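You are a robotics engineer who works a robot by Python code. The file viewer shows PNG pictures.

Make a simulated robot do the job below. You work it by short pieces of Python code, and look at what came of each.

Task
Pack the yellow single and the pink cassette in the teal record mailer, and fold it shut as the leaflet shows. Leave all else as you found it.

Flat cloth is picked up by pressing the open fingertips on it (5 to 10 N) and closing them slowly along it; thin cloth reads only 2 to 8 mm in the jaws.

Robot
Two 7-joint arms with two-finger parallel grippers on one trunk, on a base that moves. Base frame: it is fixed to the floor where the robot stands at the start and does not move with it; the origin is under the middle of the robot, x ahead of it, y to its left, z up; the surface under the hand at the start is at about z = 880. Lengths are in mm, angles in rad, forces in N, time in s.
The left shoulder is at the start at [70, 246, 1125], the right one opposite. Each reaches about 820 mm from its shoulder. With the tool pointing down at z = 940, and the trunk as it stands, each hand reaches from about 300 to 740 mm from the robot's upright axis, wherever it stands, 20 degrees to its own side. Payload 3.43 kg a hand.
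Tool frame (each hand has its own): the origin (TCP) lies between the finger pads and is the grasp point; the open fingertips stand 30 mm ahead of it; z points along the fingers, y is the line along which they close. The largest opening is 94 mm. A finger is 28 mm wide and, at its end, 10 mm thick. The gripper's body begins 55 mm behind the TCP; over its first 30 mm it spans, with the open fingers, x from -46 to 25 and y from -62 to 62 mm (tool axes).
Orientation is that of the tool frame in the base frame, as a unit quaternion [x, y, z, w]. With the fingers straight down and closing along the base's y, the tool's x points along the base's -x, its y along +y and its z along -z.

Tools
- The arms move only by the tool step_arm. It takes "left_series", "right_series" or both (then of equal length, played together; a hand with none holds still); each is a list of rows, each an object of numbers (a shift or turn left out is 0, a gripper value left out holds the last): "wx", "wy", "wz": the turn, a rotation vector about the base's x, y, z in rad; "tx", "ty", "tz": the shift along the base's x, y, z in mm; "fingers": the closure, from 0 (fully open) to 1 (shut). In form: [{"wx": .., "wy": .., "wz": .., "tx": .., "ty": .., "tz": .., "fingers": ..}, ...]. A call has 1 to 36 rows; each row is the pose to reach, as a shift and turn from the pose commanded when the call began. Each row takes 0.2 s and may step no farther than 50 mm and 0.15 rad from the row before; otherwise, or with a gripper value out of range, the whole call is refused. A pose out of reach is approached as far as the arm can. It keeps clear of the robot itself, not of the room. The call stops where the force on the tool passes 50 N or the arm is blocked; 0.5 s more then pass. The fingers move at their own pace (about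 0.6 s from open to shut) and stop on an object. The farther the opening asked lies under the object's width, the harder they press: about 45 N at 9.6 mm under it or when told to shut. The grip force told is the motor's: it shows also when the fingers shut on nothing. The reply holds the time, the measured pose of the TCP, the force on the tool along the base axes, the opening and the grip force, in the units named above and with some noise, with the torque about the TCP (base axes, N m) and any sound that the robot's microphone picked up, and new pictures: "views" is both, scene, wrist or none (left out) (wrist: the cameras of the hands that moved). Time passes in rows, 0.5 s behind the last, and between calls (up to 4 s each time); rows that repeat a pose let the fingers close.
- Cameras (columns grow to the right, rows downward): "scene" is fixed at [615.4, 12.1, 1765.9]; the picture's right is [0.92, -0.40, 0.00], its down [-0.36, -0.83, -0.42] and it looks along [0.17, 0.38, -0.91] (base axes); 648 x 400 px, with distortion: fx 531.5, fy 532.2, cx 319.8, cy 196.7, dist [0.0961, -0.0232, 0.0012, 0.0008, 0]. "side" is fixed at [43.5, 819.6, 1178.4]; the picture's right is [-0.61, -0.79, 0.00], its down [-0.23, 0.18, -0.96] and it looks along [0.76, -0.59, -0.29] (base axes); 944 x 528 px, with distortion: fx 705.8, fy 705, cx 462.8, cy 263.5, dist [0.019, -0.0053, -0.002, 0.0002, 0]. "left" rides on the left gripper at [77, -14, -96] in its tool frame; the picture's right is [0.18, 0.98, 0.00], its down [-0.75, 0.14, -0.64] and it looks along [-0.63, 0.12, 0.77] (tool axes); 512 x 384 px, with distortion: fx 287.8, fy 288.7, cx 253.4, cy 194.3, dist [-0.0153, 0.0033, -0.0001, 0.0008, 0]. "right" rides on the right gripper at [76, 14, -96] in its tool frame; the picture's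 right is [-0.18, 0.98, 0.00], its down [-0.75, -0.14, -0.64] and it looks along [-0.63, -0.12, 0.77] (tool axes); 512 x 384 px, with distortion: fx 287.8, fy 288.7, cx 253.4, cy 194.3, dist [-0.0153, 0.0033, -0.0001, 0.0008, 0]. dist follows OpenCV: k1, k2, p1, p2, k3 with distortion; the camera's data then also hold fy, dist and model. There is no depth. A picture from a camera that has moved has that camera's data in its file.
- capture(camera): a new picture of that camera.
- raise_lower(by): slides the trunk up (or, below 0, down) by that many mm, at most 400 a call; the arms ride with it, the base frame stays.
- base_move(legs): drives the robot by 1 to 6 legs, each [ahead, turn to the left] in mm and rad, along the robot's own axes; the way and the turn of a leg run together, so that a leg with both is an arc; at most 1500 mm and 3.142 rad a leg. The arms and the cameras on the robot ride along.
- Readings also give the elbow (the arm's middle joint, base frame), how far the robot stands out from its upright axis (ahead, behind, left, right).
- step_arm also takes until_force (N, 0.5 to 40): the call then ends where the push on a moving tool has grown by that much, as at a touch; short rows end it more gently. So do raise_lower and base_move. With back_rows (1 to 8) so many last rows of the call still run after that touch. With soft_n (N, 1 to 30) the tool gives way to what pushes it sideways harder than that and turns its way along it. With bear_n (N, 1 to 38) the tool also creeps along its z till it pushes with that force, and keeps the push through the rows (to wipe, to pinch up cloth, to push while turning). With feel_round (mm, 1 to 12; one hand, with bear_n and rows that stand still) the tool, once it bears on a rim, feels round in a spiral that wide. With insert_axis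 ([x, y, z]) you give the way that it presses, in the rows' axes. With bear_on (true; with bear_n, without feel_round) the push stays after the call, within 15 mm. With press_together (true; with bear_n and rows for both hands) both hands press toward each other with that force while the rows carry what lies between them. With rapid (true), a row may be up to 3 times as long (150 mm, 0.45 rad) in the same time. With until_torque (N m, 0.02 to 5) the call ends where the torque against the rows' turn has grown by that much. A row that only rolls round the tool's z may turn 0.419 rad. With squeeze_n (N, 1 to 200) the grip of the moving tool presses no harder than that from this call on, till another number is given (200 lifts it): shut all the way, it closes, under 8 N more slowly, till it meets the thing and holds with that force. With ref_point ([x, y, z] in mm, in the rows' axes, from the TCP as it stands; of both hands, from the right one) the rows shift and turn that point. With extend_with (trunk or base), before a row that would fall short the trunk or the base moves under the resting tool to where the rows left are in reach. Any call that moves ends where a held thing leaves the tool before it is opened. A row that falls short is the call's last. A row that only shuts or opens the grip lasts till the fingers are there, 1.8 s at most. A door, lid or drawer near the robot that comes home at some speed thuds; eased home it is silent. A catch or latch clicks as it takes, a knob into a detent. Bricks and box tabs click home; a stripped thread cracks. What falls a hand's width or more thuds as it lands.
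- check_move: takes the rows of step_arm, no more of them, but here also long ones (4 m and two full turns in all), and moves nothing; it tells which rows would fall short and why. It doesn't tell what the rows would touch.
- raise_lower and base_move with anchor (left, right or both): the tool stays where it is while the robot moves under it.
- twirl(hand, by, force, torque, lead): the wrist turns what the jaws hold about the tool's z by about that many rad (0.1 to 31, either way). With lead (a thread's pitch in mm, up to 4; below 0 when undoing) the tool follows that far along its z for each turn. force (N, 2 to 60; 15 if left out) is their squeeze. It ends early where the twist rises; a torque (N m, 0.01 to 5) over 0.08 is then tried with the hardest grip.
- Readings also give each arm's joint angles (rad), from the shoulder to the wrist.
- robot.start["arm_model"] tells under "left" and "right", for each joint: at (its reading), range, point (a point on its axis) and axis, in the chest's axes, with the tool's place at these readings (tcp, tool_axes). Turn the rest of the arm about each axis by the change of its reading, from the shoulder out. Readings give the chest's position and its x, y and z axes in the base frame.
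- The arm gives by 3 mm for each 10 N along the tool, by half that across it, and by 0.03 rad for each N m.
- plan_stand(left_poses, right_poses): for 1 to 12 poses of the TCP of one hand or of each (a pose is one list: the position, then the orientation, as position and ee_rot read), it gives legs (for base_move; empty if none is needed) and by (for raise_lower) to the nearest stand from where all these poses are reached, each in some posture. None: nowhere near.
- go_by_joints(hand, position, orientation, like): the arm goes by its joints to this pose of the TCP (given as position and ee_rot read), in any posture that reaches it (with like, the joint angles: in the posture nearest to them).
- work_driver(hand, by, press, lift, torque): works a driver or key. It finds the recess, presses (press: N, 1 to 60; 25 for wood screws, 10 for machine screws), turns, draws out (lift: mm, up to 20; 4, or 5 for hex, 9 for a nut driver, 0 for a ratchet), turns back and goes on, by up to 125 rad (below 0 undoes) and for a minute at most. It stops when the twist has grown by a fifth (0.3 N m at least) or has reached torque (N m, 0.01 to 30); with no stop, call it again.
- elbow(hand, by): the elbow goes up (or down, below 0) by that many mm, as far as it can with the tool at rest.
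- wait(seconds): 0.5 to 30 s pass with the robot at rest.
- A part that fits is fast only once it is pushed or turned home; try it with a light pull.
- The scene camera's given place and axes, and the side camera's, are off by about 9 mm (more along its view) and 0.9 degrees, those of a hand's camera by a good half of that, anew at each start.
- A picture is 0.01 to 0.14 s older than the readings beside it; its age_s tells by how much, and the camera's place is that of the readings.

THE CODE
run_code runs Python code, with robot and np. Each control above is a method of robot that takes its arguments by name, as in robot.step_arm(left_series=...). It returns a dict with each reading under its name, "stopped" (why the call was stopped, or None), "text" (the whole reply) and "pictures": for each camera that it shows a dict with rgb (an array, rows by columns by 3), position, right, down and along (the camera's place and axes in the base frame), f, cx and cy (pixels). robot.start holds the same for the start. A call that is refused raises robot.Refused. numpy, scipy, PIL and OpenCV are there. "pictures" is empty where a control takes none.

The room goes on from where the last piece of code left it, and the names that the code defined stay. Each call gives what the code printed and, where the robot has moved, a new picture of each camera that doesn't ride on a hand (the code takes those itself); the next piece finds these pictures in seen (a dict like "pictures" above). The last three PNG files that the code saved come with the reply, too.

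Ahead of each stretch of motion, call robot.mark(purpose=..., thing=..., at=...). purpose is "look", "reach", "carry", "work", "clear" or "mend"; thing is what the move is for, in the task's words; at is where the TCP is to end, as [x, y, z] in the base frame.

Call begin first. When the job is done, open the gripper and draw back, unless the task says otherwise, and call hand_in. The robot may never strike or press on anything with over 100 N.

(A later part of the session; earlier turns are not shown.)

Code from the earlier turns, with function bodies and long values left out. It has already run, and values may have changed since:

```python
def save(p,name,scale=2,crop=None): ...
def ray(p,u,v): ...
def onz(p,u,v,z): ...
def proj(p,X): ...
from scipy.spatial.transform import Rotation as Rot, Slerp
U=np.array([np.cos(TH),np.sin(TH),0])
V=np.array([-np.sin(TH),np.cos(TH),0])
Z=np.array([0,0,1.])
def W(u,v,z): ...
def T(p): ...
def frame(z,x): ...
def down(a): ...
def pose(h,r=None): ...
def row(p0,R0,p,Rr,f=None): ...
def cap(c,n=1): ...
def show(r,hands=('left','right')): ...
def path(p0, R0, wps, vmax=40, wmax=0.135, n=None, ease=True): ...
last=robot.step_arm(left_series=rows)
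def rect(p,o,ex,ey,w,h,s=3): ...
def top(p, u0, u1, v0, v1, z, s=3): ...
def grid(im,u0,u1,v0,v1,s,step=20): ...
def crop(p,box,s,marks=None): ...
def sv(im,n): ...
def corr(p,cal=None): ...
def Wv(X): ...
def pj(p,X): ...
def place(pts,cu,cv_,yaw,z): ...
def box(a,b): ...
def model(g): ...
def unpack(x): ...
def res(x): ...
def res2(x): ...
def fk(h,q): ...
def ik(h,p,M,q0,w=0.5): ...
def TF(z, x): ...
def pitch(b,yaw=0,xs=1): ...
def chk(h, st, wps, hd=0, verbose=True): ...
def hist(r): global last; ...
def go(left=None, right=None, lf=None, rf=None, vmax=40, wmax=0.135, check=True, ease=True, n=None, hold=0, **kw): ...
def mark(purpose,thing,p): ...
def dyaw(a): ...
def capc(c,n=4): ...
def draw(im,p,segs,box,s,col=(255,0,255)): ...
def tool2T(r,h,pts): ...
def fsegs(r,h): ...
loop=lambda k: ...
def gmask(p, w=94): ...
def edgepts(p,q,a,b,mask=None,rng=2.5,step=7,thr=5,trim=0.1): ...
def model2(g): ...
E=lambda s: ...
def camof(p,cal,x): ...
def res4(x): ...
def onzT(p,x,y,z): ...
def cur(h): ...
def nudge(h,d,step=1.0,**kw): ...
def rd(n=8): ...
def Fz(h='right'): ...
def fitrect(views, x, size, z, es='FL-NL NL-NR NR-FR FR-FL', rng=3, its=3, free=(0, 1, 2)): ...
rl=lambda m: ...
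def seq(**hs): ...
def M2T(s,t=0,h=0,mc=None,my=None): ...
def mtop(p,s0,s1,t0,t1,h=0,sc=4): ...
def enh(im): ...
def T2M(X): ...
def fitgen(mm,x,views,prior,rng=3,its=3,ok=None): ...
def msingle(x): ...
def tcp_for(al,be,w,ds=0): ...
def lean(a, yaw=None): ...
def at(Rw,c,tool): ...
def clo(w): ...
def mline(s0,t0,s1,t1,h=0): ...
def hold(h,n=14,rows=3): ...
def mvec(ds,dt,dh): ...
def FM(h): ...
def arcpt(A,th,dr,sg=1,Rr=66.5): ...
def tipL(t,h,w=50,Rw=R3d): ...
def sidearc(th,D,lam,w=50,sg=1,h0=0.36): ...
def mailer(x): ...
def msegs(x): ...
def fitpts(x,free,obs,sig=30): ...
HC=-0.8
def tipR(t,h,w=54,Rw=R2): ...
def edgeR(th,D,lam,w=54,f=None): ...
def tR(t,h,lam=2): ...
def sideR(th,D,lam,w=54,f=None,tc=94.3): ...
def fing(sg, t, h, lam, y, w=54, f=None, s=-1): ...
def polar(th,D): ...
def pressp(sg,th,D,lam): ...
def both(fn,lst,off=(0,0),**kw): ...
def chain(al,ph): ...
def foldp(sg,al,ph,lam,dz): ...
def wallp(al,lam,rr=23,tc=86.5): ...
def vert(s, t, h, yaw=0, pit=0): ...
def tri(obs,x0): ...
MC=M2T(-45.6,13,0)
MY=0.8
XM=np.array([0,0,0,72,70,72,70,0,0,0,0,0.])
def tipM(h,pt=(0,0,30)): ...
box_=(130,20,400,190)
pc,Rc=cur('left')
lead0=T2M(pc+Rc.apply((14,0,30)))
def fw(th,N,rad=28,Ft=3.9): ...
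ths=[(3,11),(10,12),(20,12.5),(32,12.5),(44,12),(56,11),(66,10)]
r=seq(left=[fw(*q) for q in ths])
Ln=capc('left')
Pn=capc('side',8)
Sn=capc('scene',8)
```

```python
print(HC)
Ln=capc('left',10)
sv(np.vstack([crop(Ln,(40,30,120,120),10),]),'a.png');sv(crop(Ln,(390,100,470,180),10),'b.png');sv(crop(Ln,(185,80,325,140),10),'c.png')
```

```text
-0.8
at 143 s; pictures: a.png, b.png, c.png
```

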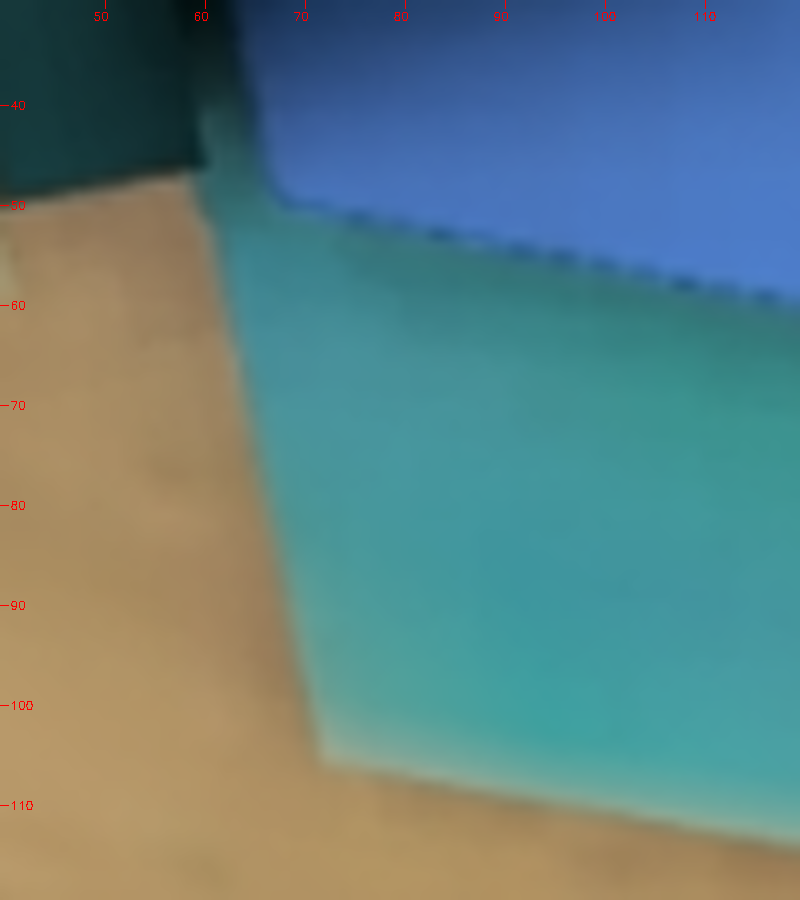

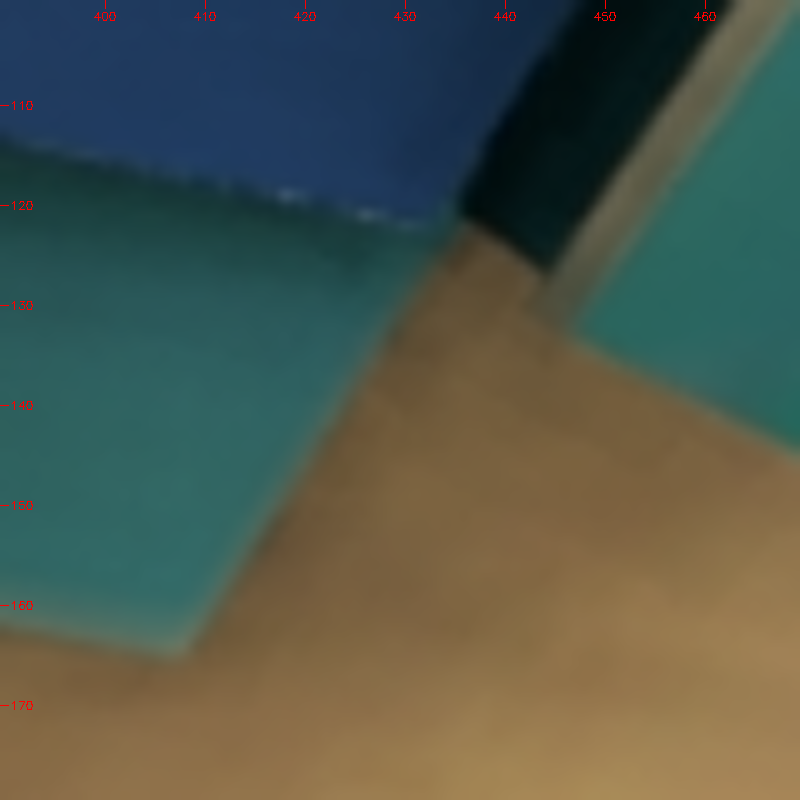

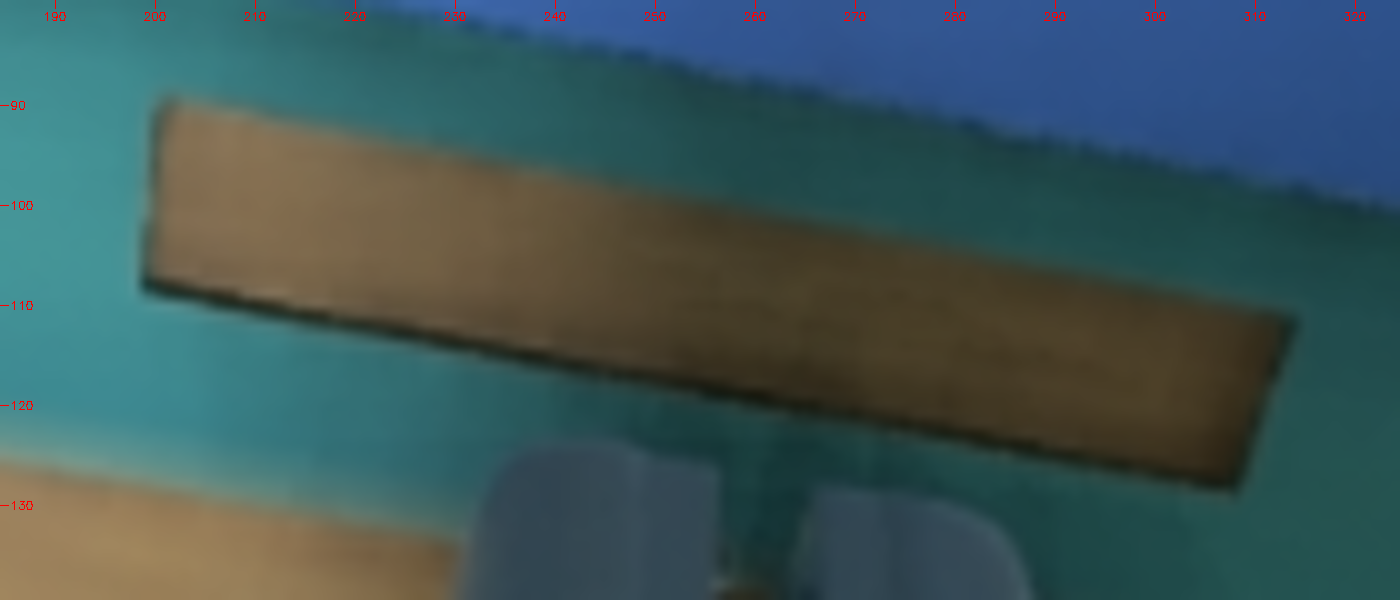

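```python
q=corr(Ln)
def bp(p,px,h): return T2M(onzT(p,px[0],px[1],MC[2]+h))
for k,px in dict(bFR=(61,53),bFL=(433.5,124),fR=(71.7,105.7),fL=(408.2,165.2),s1R=(200.7,89),s1L=(314.2,111.3),s2R=(198.7,108.8),s2L=(308.3,128.8),sgR=(67,50),sgL=(433,122.5)).items():print(k,bp(Ln,px,1.5))
for nm,a,b in(('R',(61,53),(71.7,105.7)),('L',(433.5,124),(408.2,165.2))):
    A=M2T(*bp(Ln,a,1.5));B=M2T(*bp(Ln,b,1.5));e=edgepts(Ln,q,A,B,step=3)
    P=np.array([bp(Ln,x[1:3],1.5) for x in e]);print(nm,np.polyfit(P[:,0],P[:,1],1),len(P))
```

```text
bFR [ 98.9  -95.25   1.5 ]
bFL [97.7  94.78  1.5 ]
fR [125.06 -95.64   1.5 ]
fL [124.82  95.59   1.5 ]
s1R [103.35 -29.65   1.5 ]
s1L [103.53  29.6    1.5 ]
s2R [113.96 -29.89   1.5 ]
s2L [113.77  29.7    1.5 ]
sgR [ 97.   -92.17   1.5 ]
sgL [96.96 94.01  1.5 ]
R [ -0.01 -94.47] 17
L [ 0.01 93.59] 16
at 143 s; pictures: none, as the robot has not moved
```

```python
def RR(yaw=0,a=0,pit=-0.4): return Rot.from_euler('z',MY+yaw,degrees=True)*Rot.from_euler('x',-a,degrees=True)*Rot.from_euler('y',pit,degrees=True)*frame([0,0,-1],[-1,0,0])
PA=(14,43,30);PB=(14,-43,30)
def fpt(pt,s,h,yaw,a,f=None,t=None): return (*at(RR(yaw,a),M2T(s,pt[1]+1 if t is None else t,h),pt),f)
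mark('mend','front wall of the teal record mailer',vert(139,0,0)[0])
w=clo(70)
r=seq(left=[fpt(PA,114,22,0.7,0,clo(30)),fpt(PA,126,16,1.6,0.2,w),fpt(PA,129.5,7,2.4,0.4,w),fpt(PA,129,2,2.4,0.4,w),fpt(PA,128.5,-0.4,2.4,0.4,w)])
def rep():
    print('A',tipM('left',PA),'B',tipM('left',PB),'F',FM('left'),'tq',np.round([np.dot(last['left_torque'],a) for a in(U,V,Z)],2),'R',FM('right'))
rep()
Ln=capc('left');box_=(100,20,440,200);sv(draw(crop(Ln,box_,4),Ln,fsegs(last,'left'),np.array(box_),4),'a.png')
```

```text
t 143.8 stopped None
left T [ 289.58 -371.68  910.6 ] F(uvz) [0.06 1.   2.3 ] w 70.2 g 0.0 z [0.0, -0.01, -1.0] x [-1.0, -0.05, -0.0] q [1.166, 0.412, 1.808, 1.075, -1.386, -1.745, 1.255] elb [  14.55 -187.61 1147.6 ]
A [129.85  42.4    0.78] B [133.2  -43.53   1.33] F [0.07 1.   2.3 ] tq [ 0.05 -0.01 -0.01] R [-3.92 -0.95 20.5 ]
at 144 s; pictures: scene, side, a.png
```

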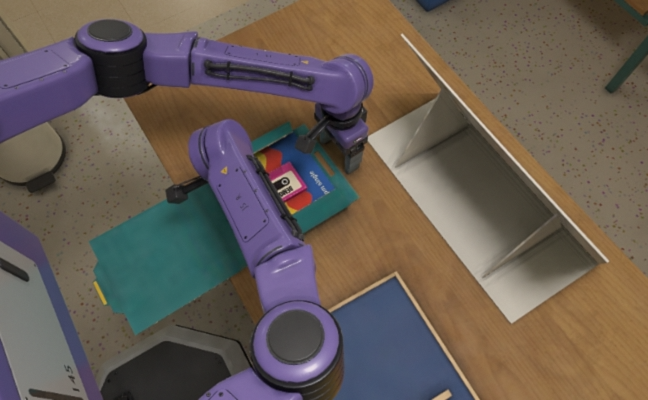

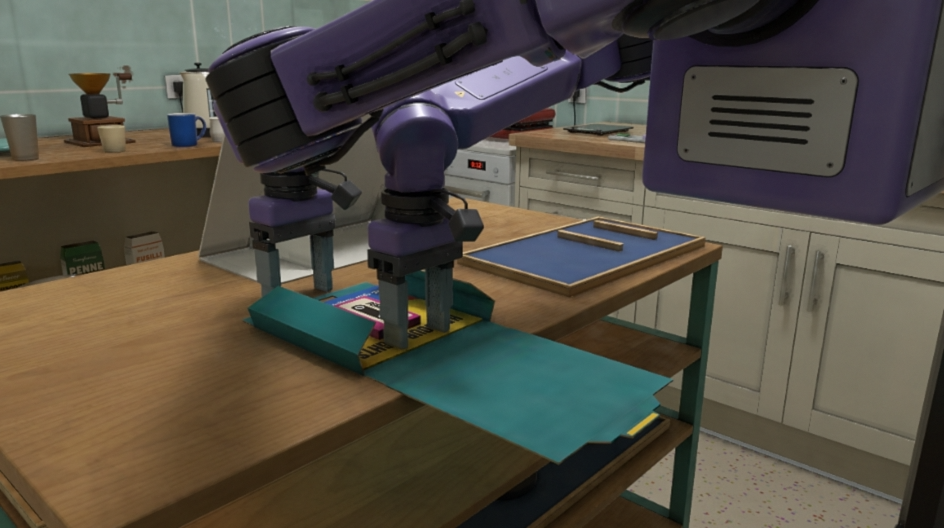

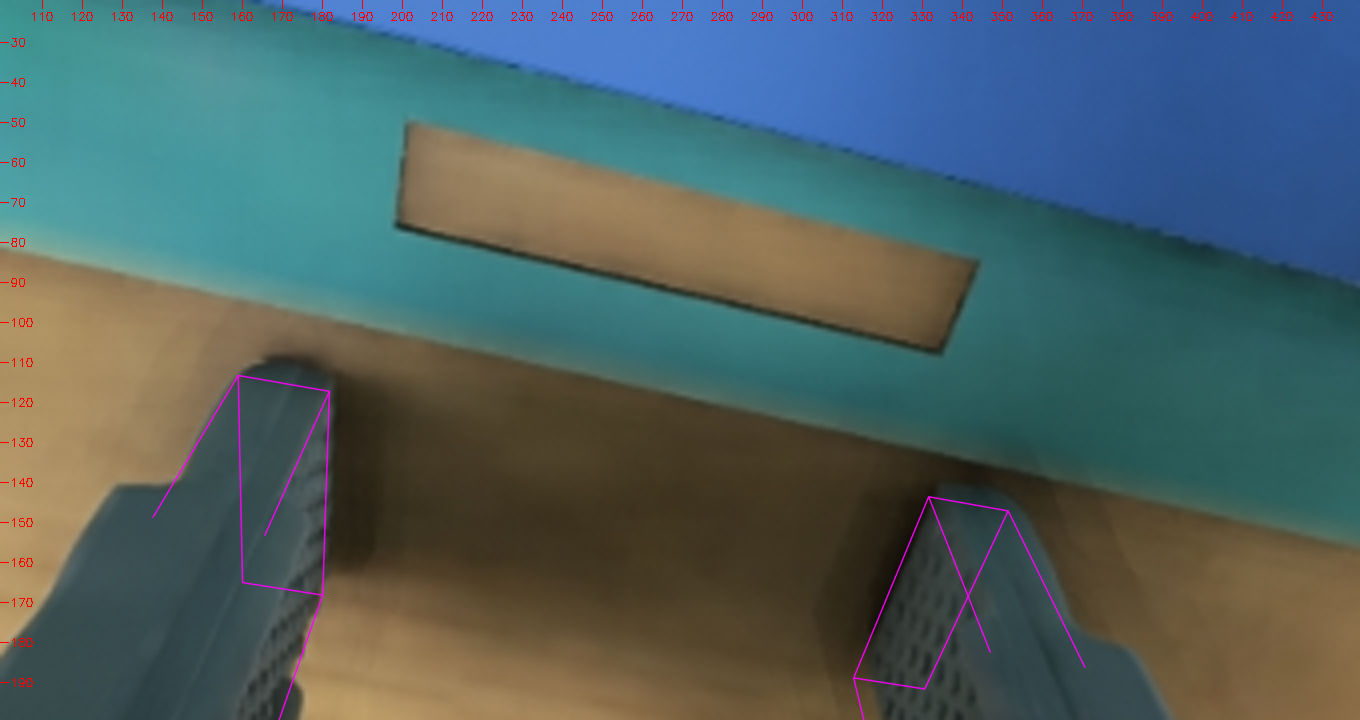

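```python
r=seq(left=[fpt(PA,s,-0.4,2.6,0.4) for s in(125.5,122.5,120.3,120.3,120.3)]);rep()
Ln=capc('left');L0=Ln;box_=(100,20,440,200);sv(draw(crop(Ln,box_,4),Ln,fsegs(last,'left'),np.array(box_),4),'a.png')
```

```text
t 144.9 stopped None
left T [ 283.58 -371.24  910.4 ] F(uvz) [ 9.22 -3.16  0.5 ] w 69.8 g 0.0 z [0.01, -0.0, -1.0] x [-1.0, -0.05, -0.01] q [1.162, 0.44, 1.799, 1.131, -1.391, -1.737, 1.271] elb [   9.87 -179.39 1148.9 ]
A [124.5   43.08   0.48] B [127.16 -42.88   0.95] F [ 9.18 -3.29  0.5 ] tq [-0.03 -0.32 -0.32] R [-6.32 -1.35 22.3 ]
at 145 s; pictures: scene, side, a.png
```

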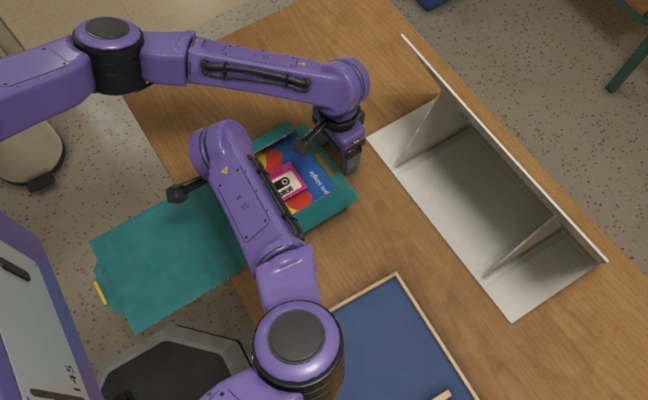

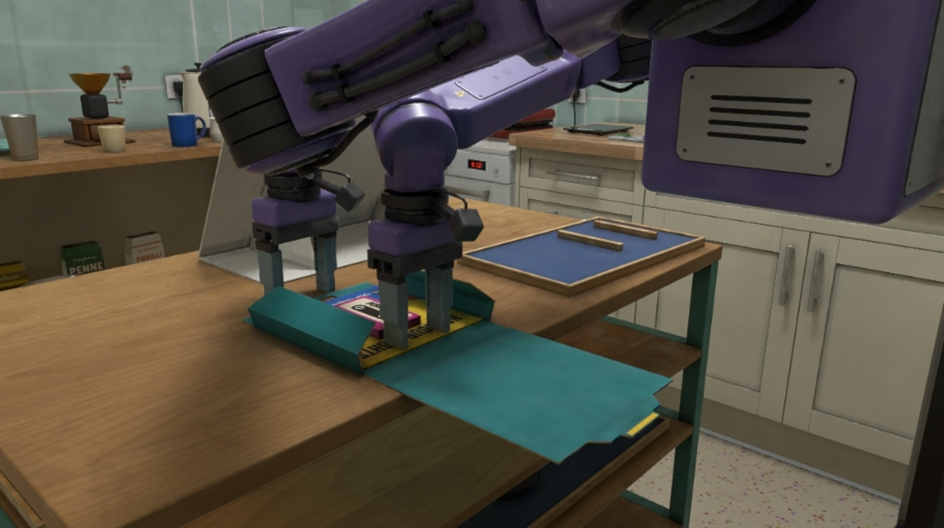

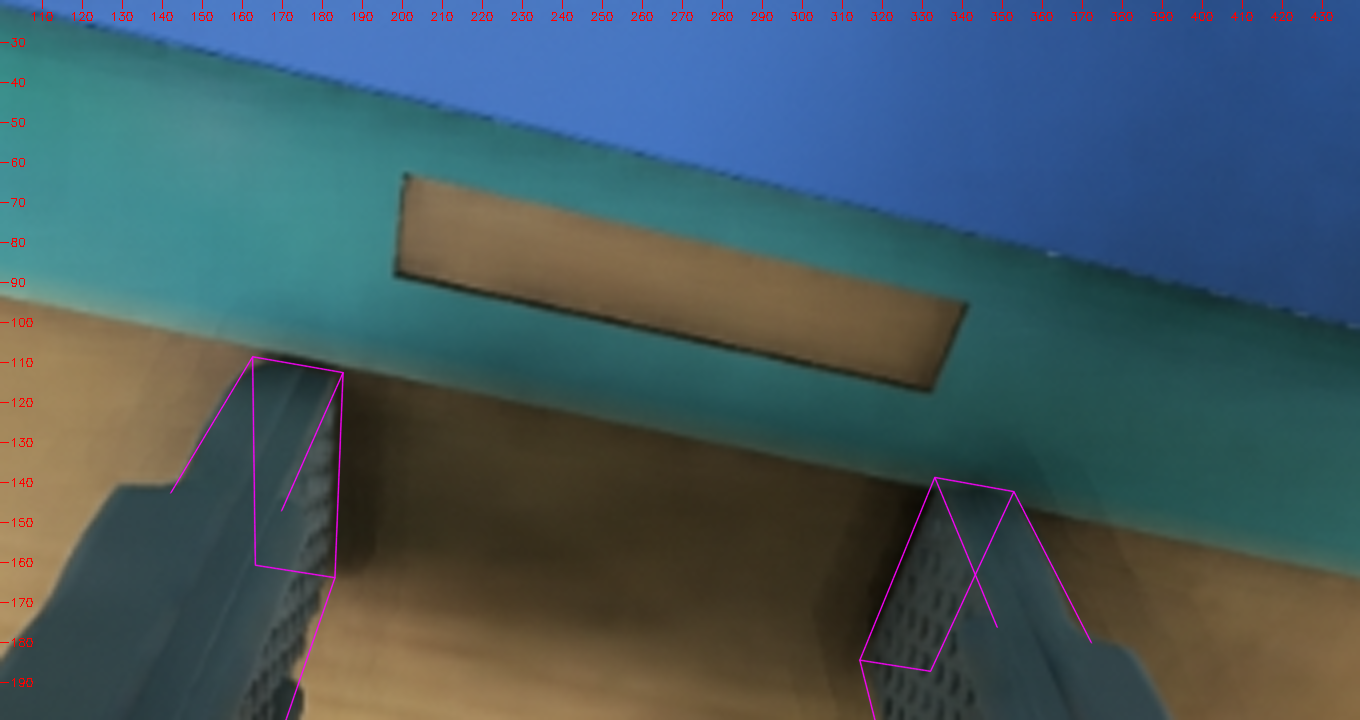

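```python
mark('work','front wall of the teal record mailer',vert(118,0,21)[0])
tA=42.4;tB=tA-86
rows=[fpt(PA,120.3,0.6,3.0,0,t=tA),fpt(PA,120.2,2.6,3.2,-1.2,t=tA),fpt(PA,120,4.6,3.2,-2.4,t=tA),fpt(PA,120,4.8,3.2,-2.5,t=tA),
 fpt(PB,120.6,1.0,0.4,-2.5,t=tB),fpt(PB,119.8,1.1,-2.2,-2.4,t=tB),fpt(PB,119.3,5,-2.2,-1.2,t=tB),fpt(PB,117.2,10,-2,0,t=tB),fpt(PB,113.3,15,-1,0,t=tB),fpt(PB,108.3,19,0,0,t=tB),fpt(PB,104,21,0,0,t=tB)]
r=seq(left=rows);rep()
Ln=capc('left');save(Ln,'a.png',2.5,(20,0,500,260))
```

```text
t 147.5 stopped None
left T [ 263.42 -372.64  930.4 ] F(uvz) [-0.17  0.23 -0.1 ] w 70.3 g 0.0 z [0.01, -0.0, -1.0] x [-1.0, -0.01, -0.01] q [1.171, 0.506, 1.801, 1.276, -1.349, -1.801, 1.339] elb [   5.06 -160.31 1153.9 ]
A [105.54  42.48  20.63] B [105.26 -43.52  21.01] F [-0.16  0.23 -0.1 ] tq [-0.01 -0.01  0.  ] R [-4.53 -1.56 21.2 ]
at 148 s; pictures: scene, side, a.png
```

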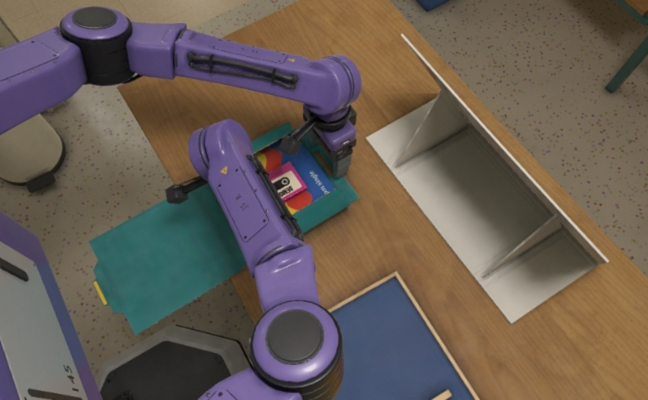

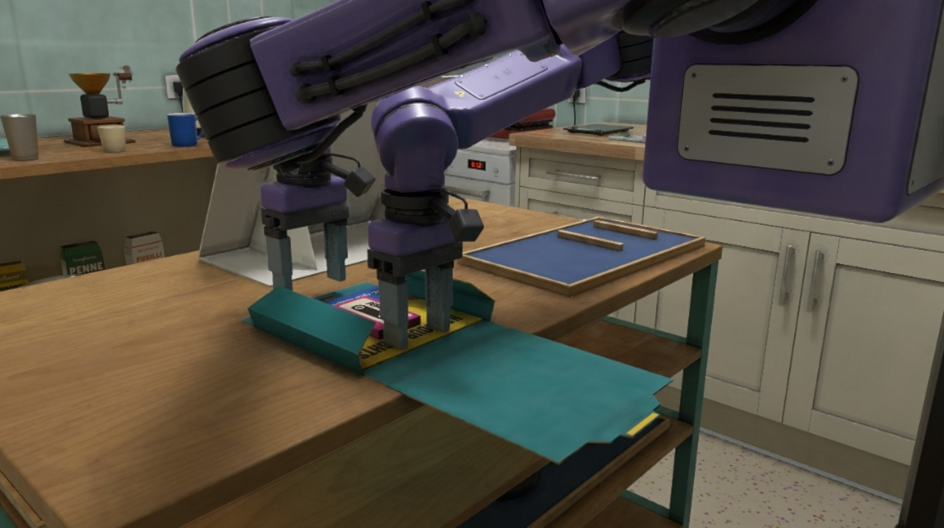

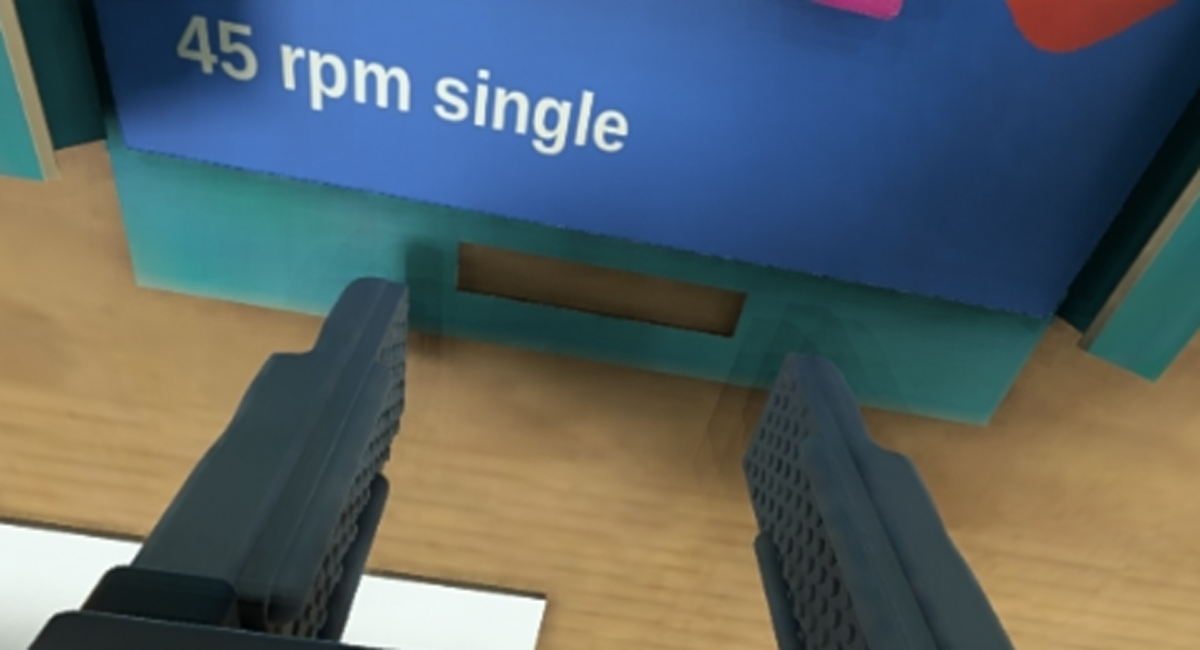

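```python
mark('mend','front wall of the teal record mailer',vert(139,0,0)[0])
tA=43
r=seq(left=[fpt(PA,114,19,0.7,0,t=tA),fpt(PA,126,13,1.8,0.2,t=tA),fpt(PA,129,5,2.6,0.5,t=tA),fpt(PA,128,-0.6,2.6,0.6,t=tA),fpt(PA,125,-0.9,2.6,0.6,t=tA)]+[fpt(PA,122.4,-0.9,2.6,0.6,t=tA)]*3);rep()
L1=capc('left');P1=capc('side',10);box_=(130,70,400,170);sv(crop(L1,box_,6),'a.png')
```

```text
t 149.2 stopped None
left T [ 284.06 -372.03  910.6 ] F(uvz) [3.89 0.3  4.4 ] w 70.2 g 0.1 z [0.0, -0.01, -1.0] x [-1.0, -0.05, -0.0] q [1.157, 0.426, 1.81, 1.107, -1.391, -1.744, 1.267] elb [   7.35 -181.22 1148.3 ]
A [124.49  42.13   0.7 ] B [127.5  -43.82   1.42] F [3.9  0.25 4.4 ] tq [ 0.13 -0.09 -0.21] R [-4.09 -0.21 21.5 ]
at 149 s; pictures: scene, side, a.png
```

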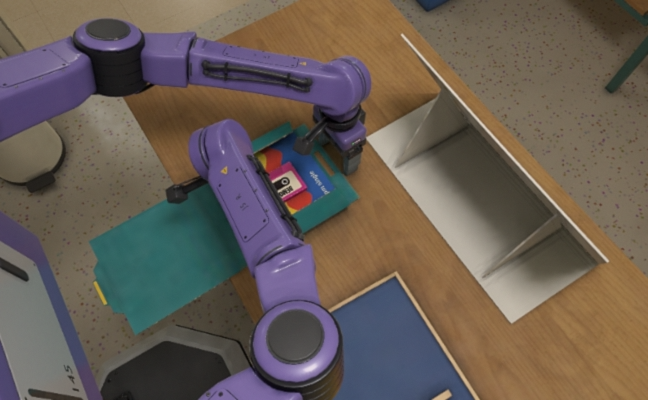

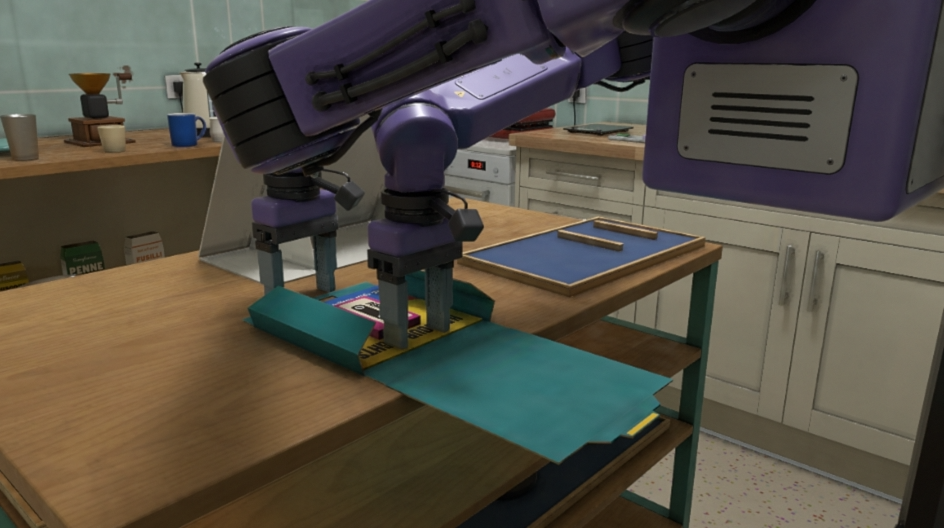

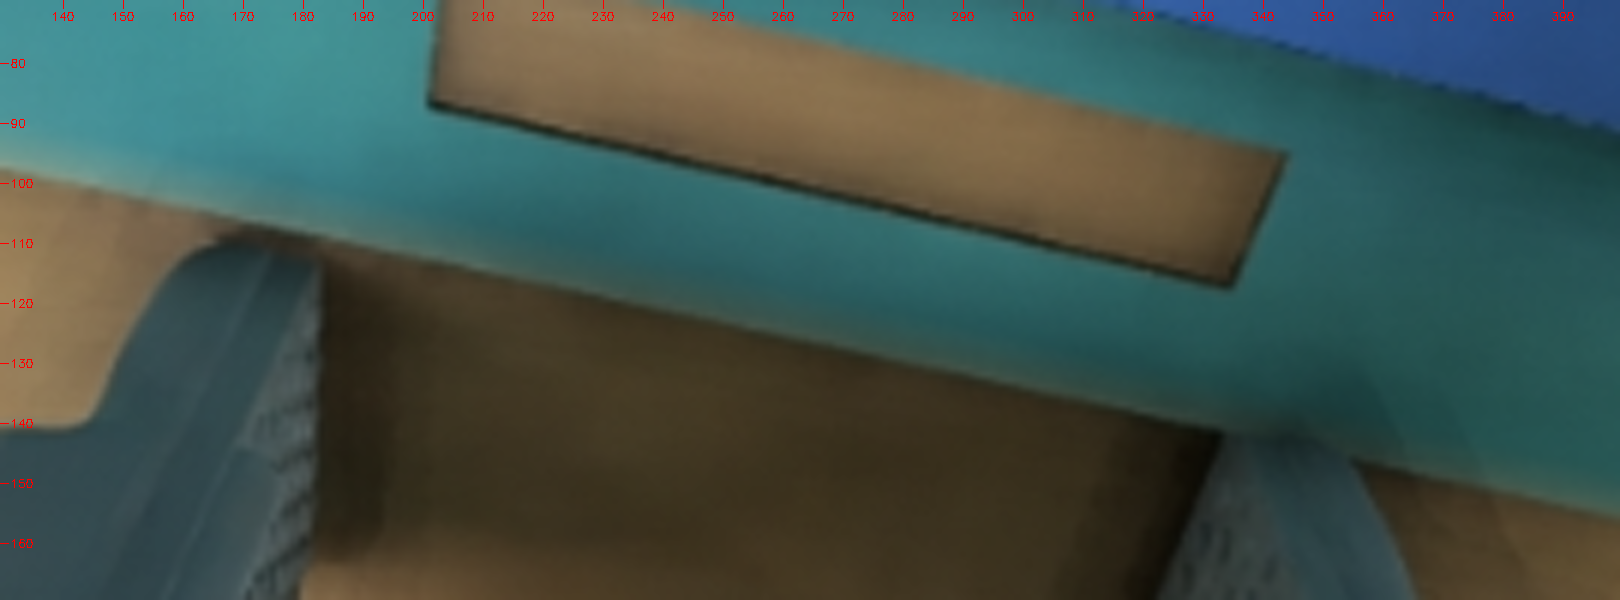

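```python
r=seq(left=[fpt(PA,122.0,0.6,2.8,0.3,t=tA)]+[fpt(PA,121.8,2.8,3.0,-0.9,t=tA)]*4);rep()
L2=capc('left');P2=capc('side',10);box_=(130,70,400,170);sv(crop(L2,box_,6),'a.png')
sv(np.vstack([crop(P1,(235,275,385,330),10),crop(P2,(235,275,385,330),10)]),'b.png')
```

```text
t 150.3 stopped None
left T [ 283.92 -373.62  911.7 ] F(uvz) [ 6.53 -0.31 -1.4 ] w 70.2 g 0.1 z [0.01, 0.02, -1.0] x [-1.0, -0.05, -0.01] q [1.164, 0.422, 1.796, 1.115, -1.4, -1.752, 1.29] elb [  13.39 -184.69 1149.3 ]
A [124.31  41.18   2.72] B [127.67 -44.75   1.42] F [ 6.53 -0.41 -1.4 ] tq [-0.09 -0.22 -0.22] R [-5.73 -1.46 22.  ]
at 150 s; pictures: scene, side, a.png, b.png
```

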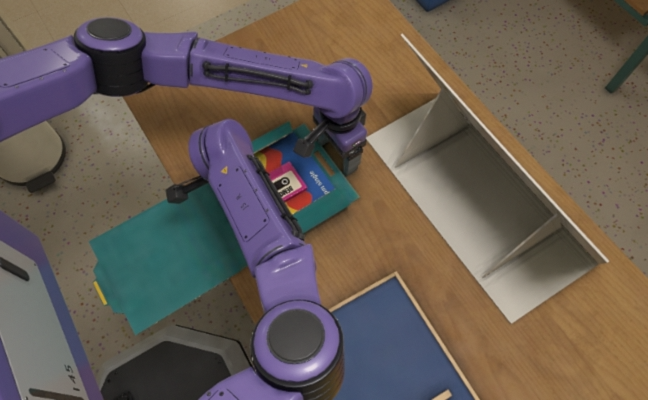

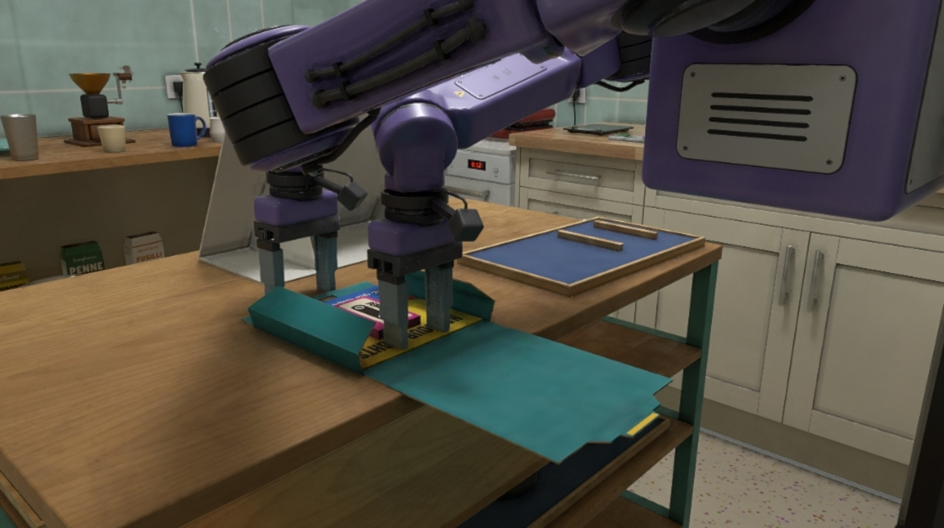

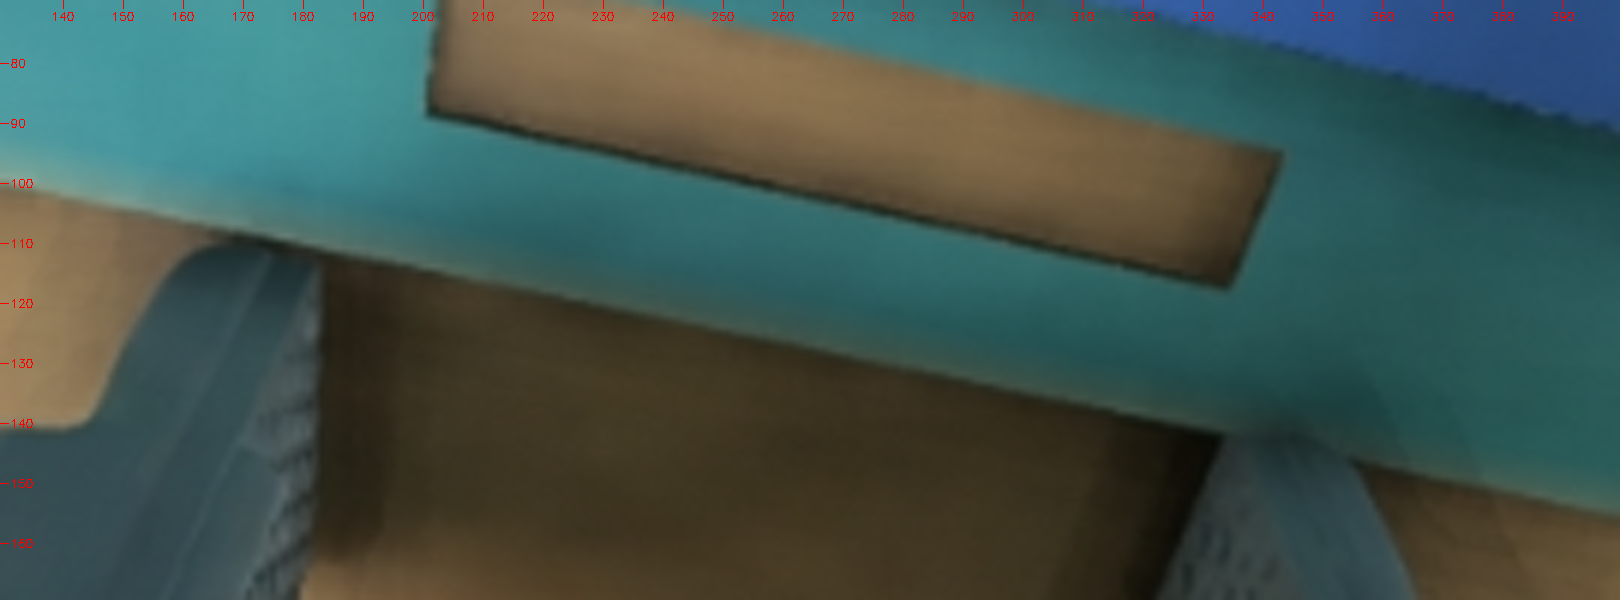

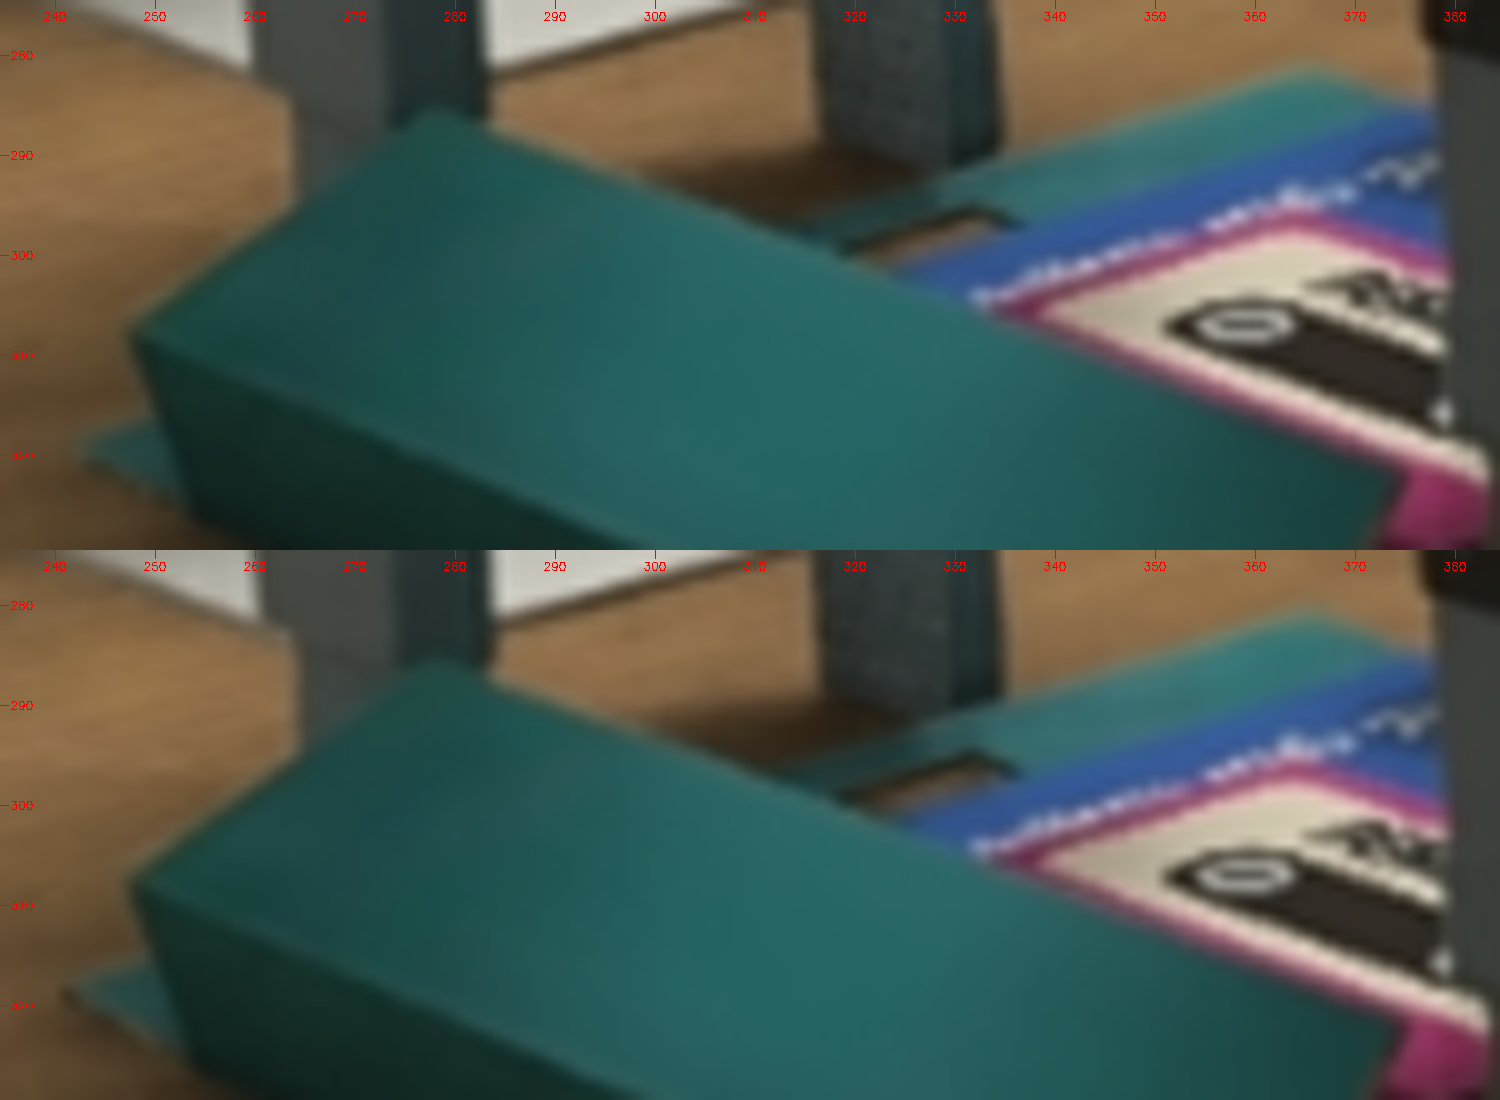

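```python
r=seq(left=[fpt(PA,121.0,3.8,3.5,-1.9,t=tA)]+[fpt(PA,120.7,4.8,3.8,-2.8,t=tA)]*4);rep()
L3=capc('left');P3=capc('side',10);box_=(130,70,400,170);sv(crop(L3,box_,6),'a.png')
sv(np.vstack([crop(P2,(235,275,385,330),10),crop(P3,(235,275,385,330),10)]),'b.png')
```

```text
t 151.4 stopped None
left T [ 284.5  -373.11  911.6 ] F(uvz) [ 6.88 -2.6   0.5 ] w 70.2 g 0.0 z [0.01, 0.04, -1.0] x [-1.0, -0.06, -0.01] q [1.175, 0.414, 1.78, 1.108, -1.398, -1.768, 1.318] elb [   9.07 -188.98 1154.4 ]
A [124.36  42.08   3.49] B [128.77 -43.76   0.47] F [ 6.84 -2.69  0.5 ] tq [-0.18 -0.22 -0.28] R [-5.14 -1.56 21.6 ]
at 151 s; pictures: scene, side, a.png, b.png
```

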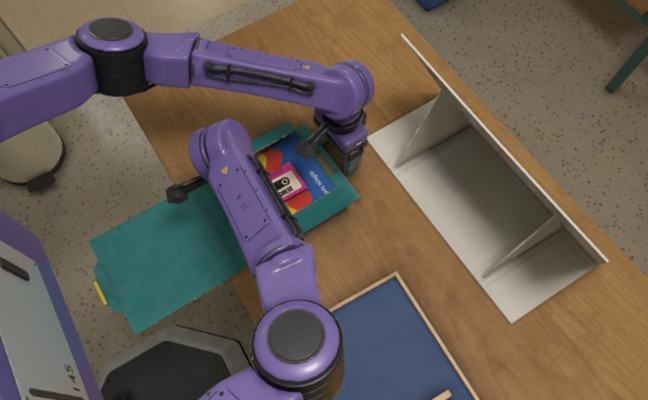

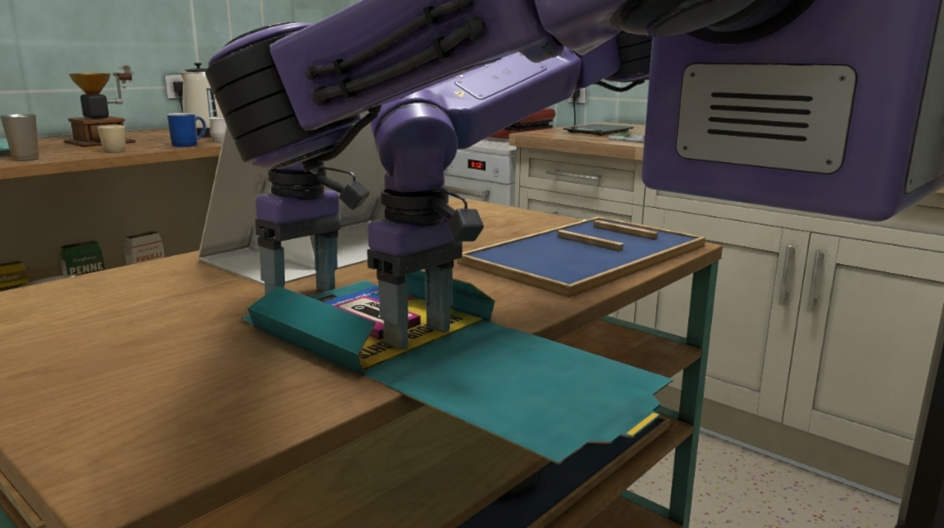

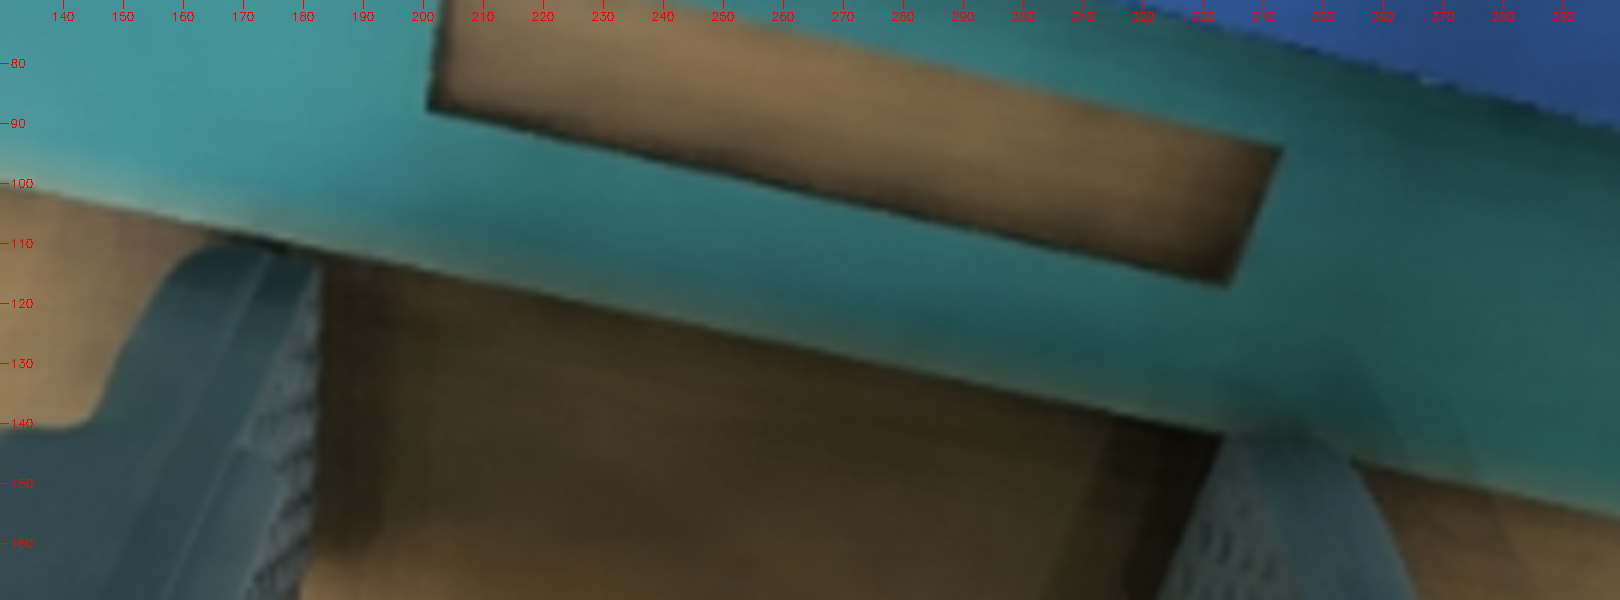

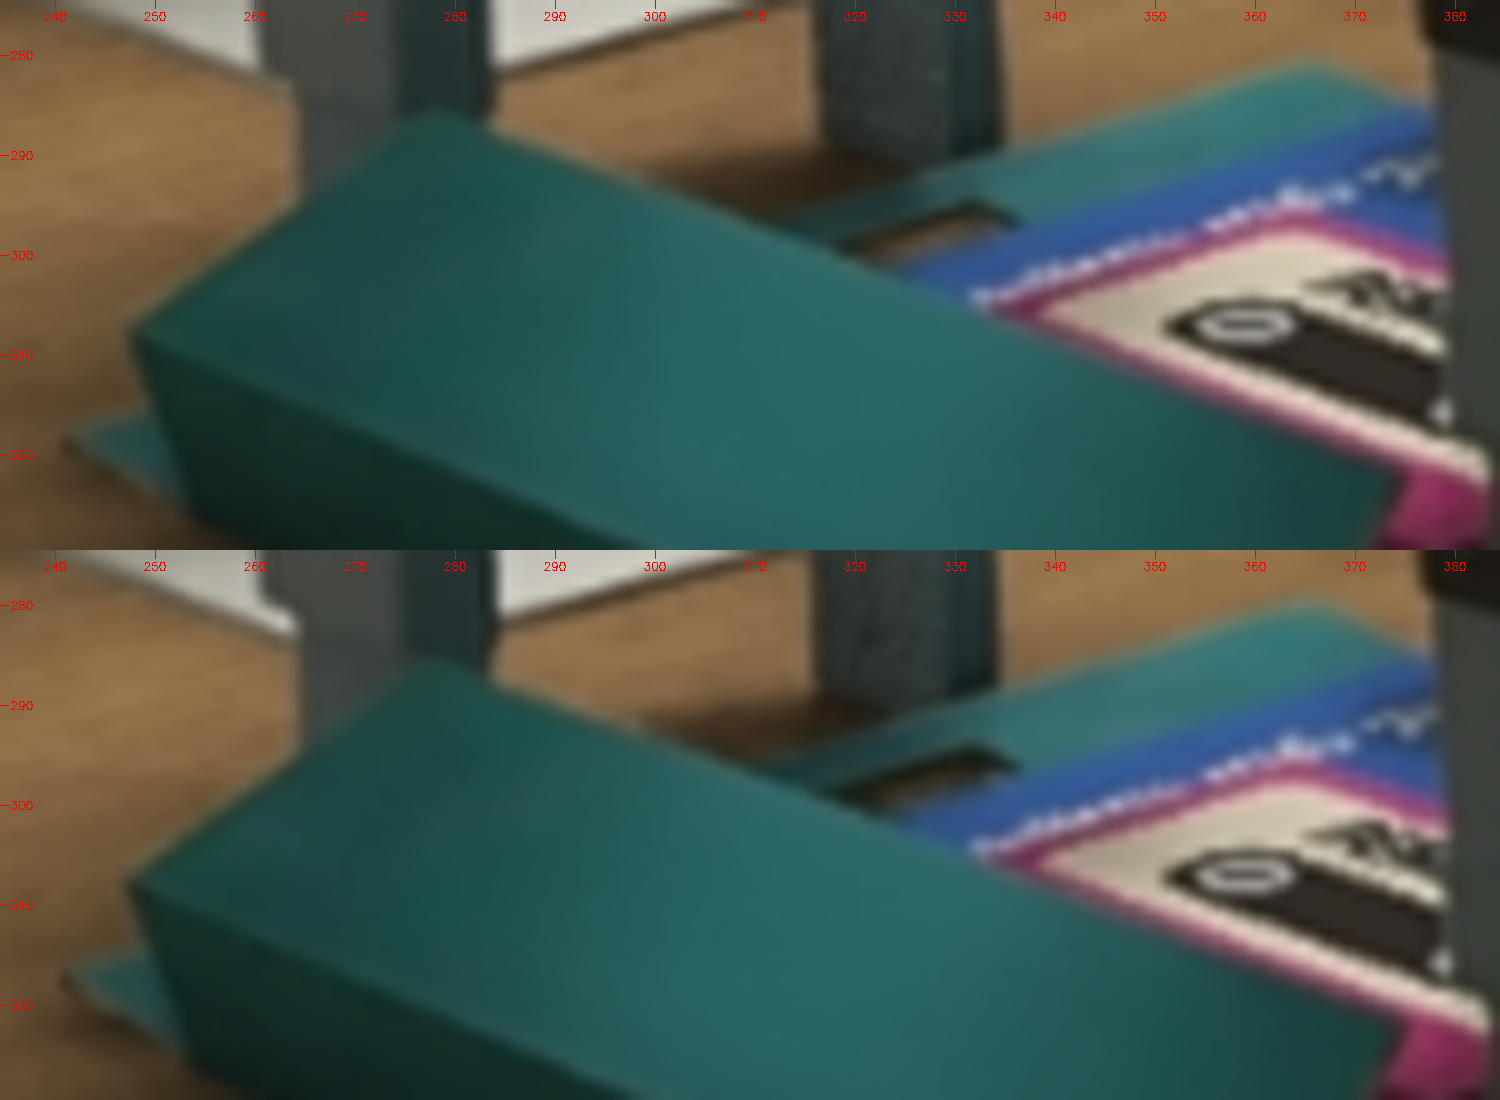

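```python
tB=-43.8
r=seq(left=[fpt(PB,123.6,0.9,2.0,-2.8,t=tB),fpt(PB,121.2,1.0,0.2,-2.8,t=tB),fpt(PB,119.6,1.3,-1.6,-2.6,t=tB),fpt(PB,119.0,2.0,-2.8,-2.0,t=tB)]+[fpt(PB,118.6,4.0,-2.8,-1.0,t=tB)]*4);rep()
L4=capc('left');P4=capc('side',10);box_=(130,70,400,170);sv(crop(L4,box_,6),'a.png')
sv(np.vstack([crop(P3,(235,275,385,330),10),crop(P4,(235,275,385,330),10)]),'b.png')
```

```text
t 153.1 stopped None
left T [ 284.03 -373.54  914.2 ] F(uvz) [13.67  0.69 -0.7 ] w 70.2 g 0.1 z [0.02, 0.02, -1.0] x [-1.0, 0.02, -0.02] q [1.159, 0.428, 1.81, 1.138, -1.415, -1.772, 1.241] elb [  11.48 -179.44 1149.9 ]
A [127.81  42.54   5.53] B [124.97 -43.39   3.4 ] F [13.68  0.5  -0.7 ] tq [ 0.05 -0.42  0.52] R [-7.64 -1.94 22.1 ]
at 153 s; pictures: scene, side, a.png, b.png
```

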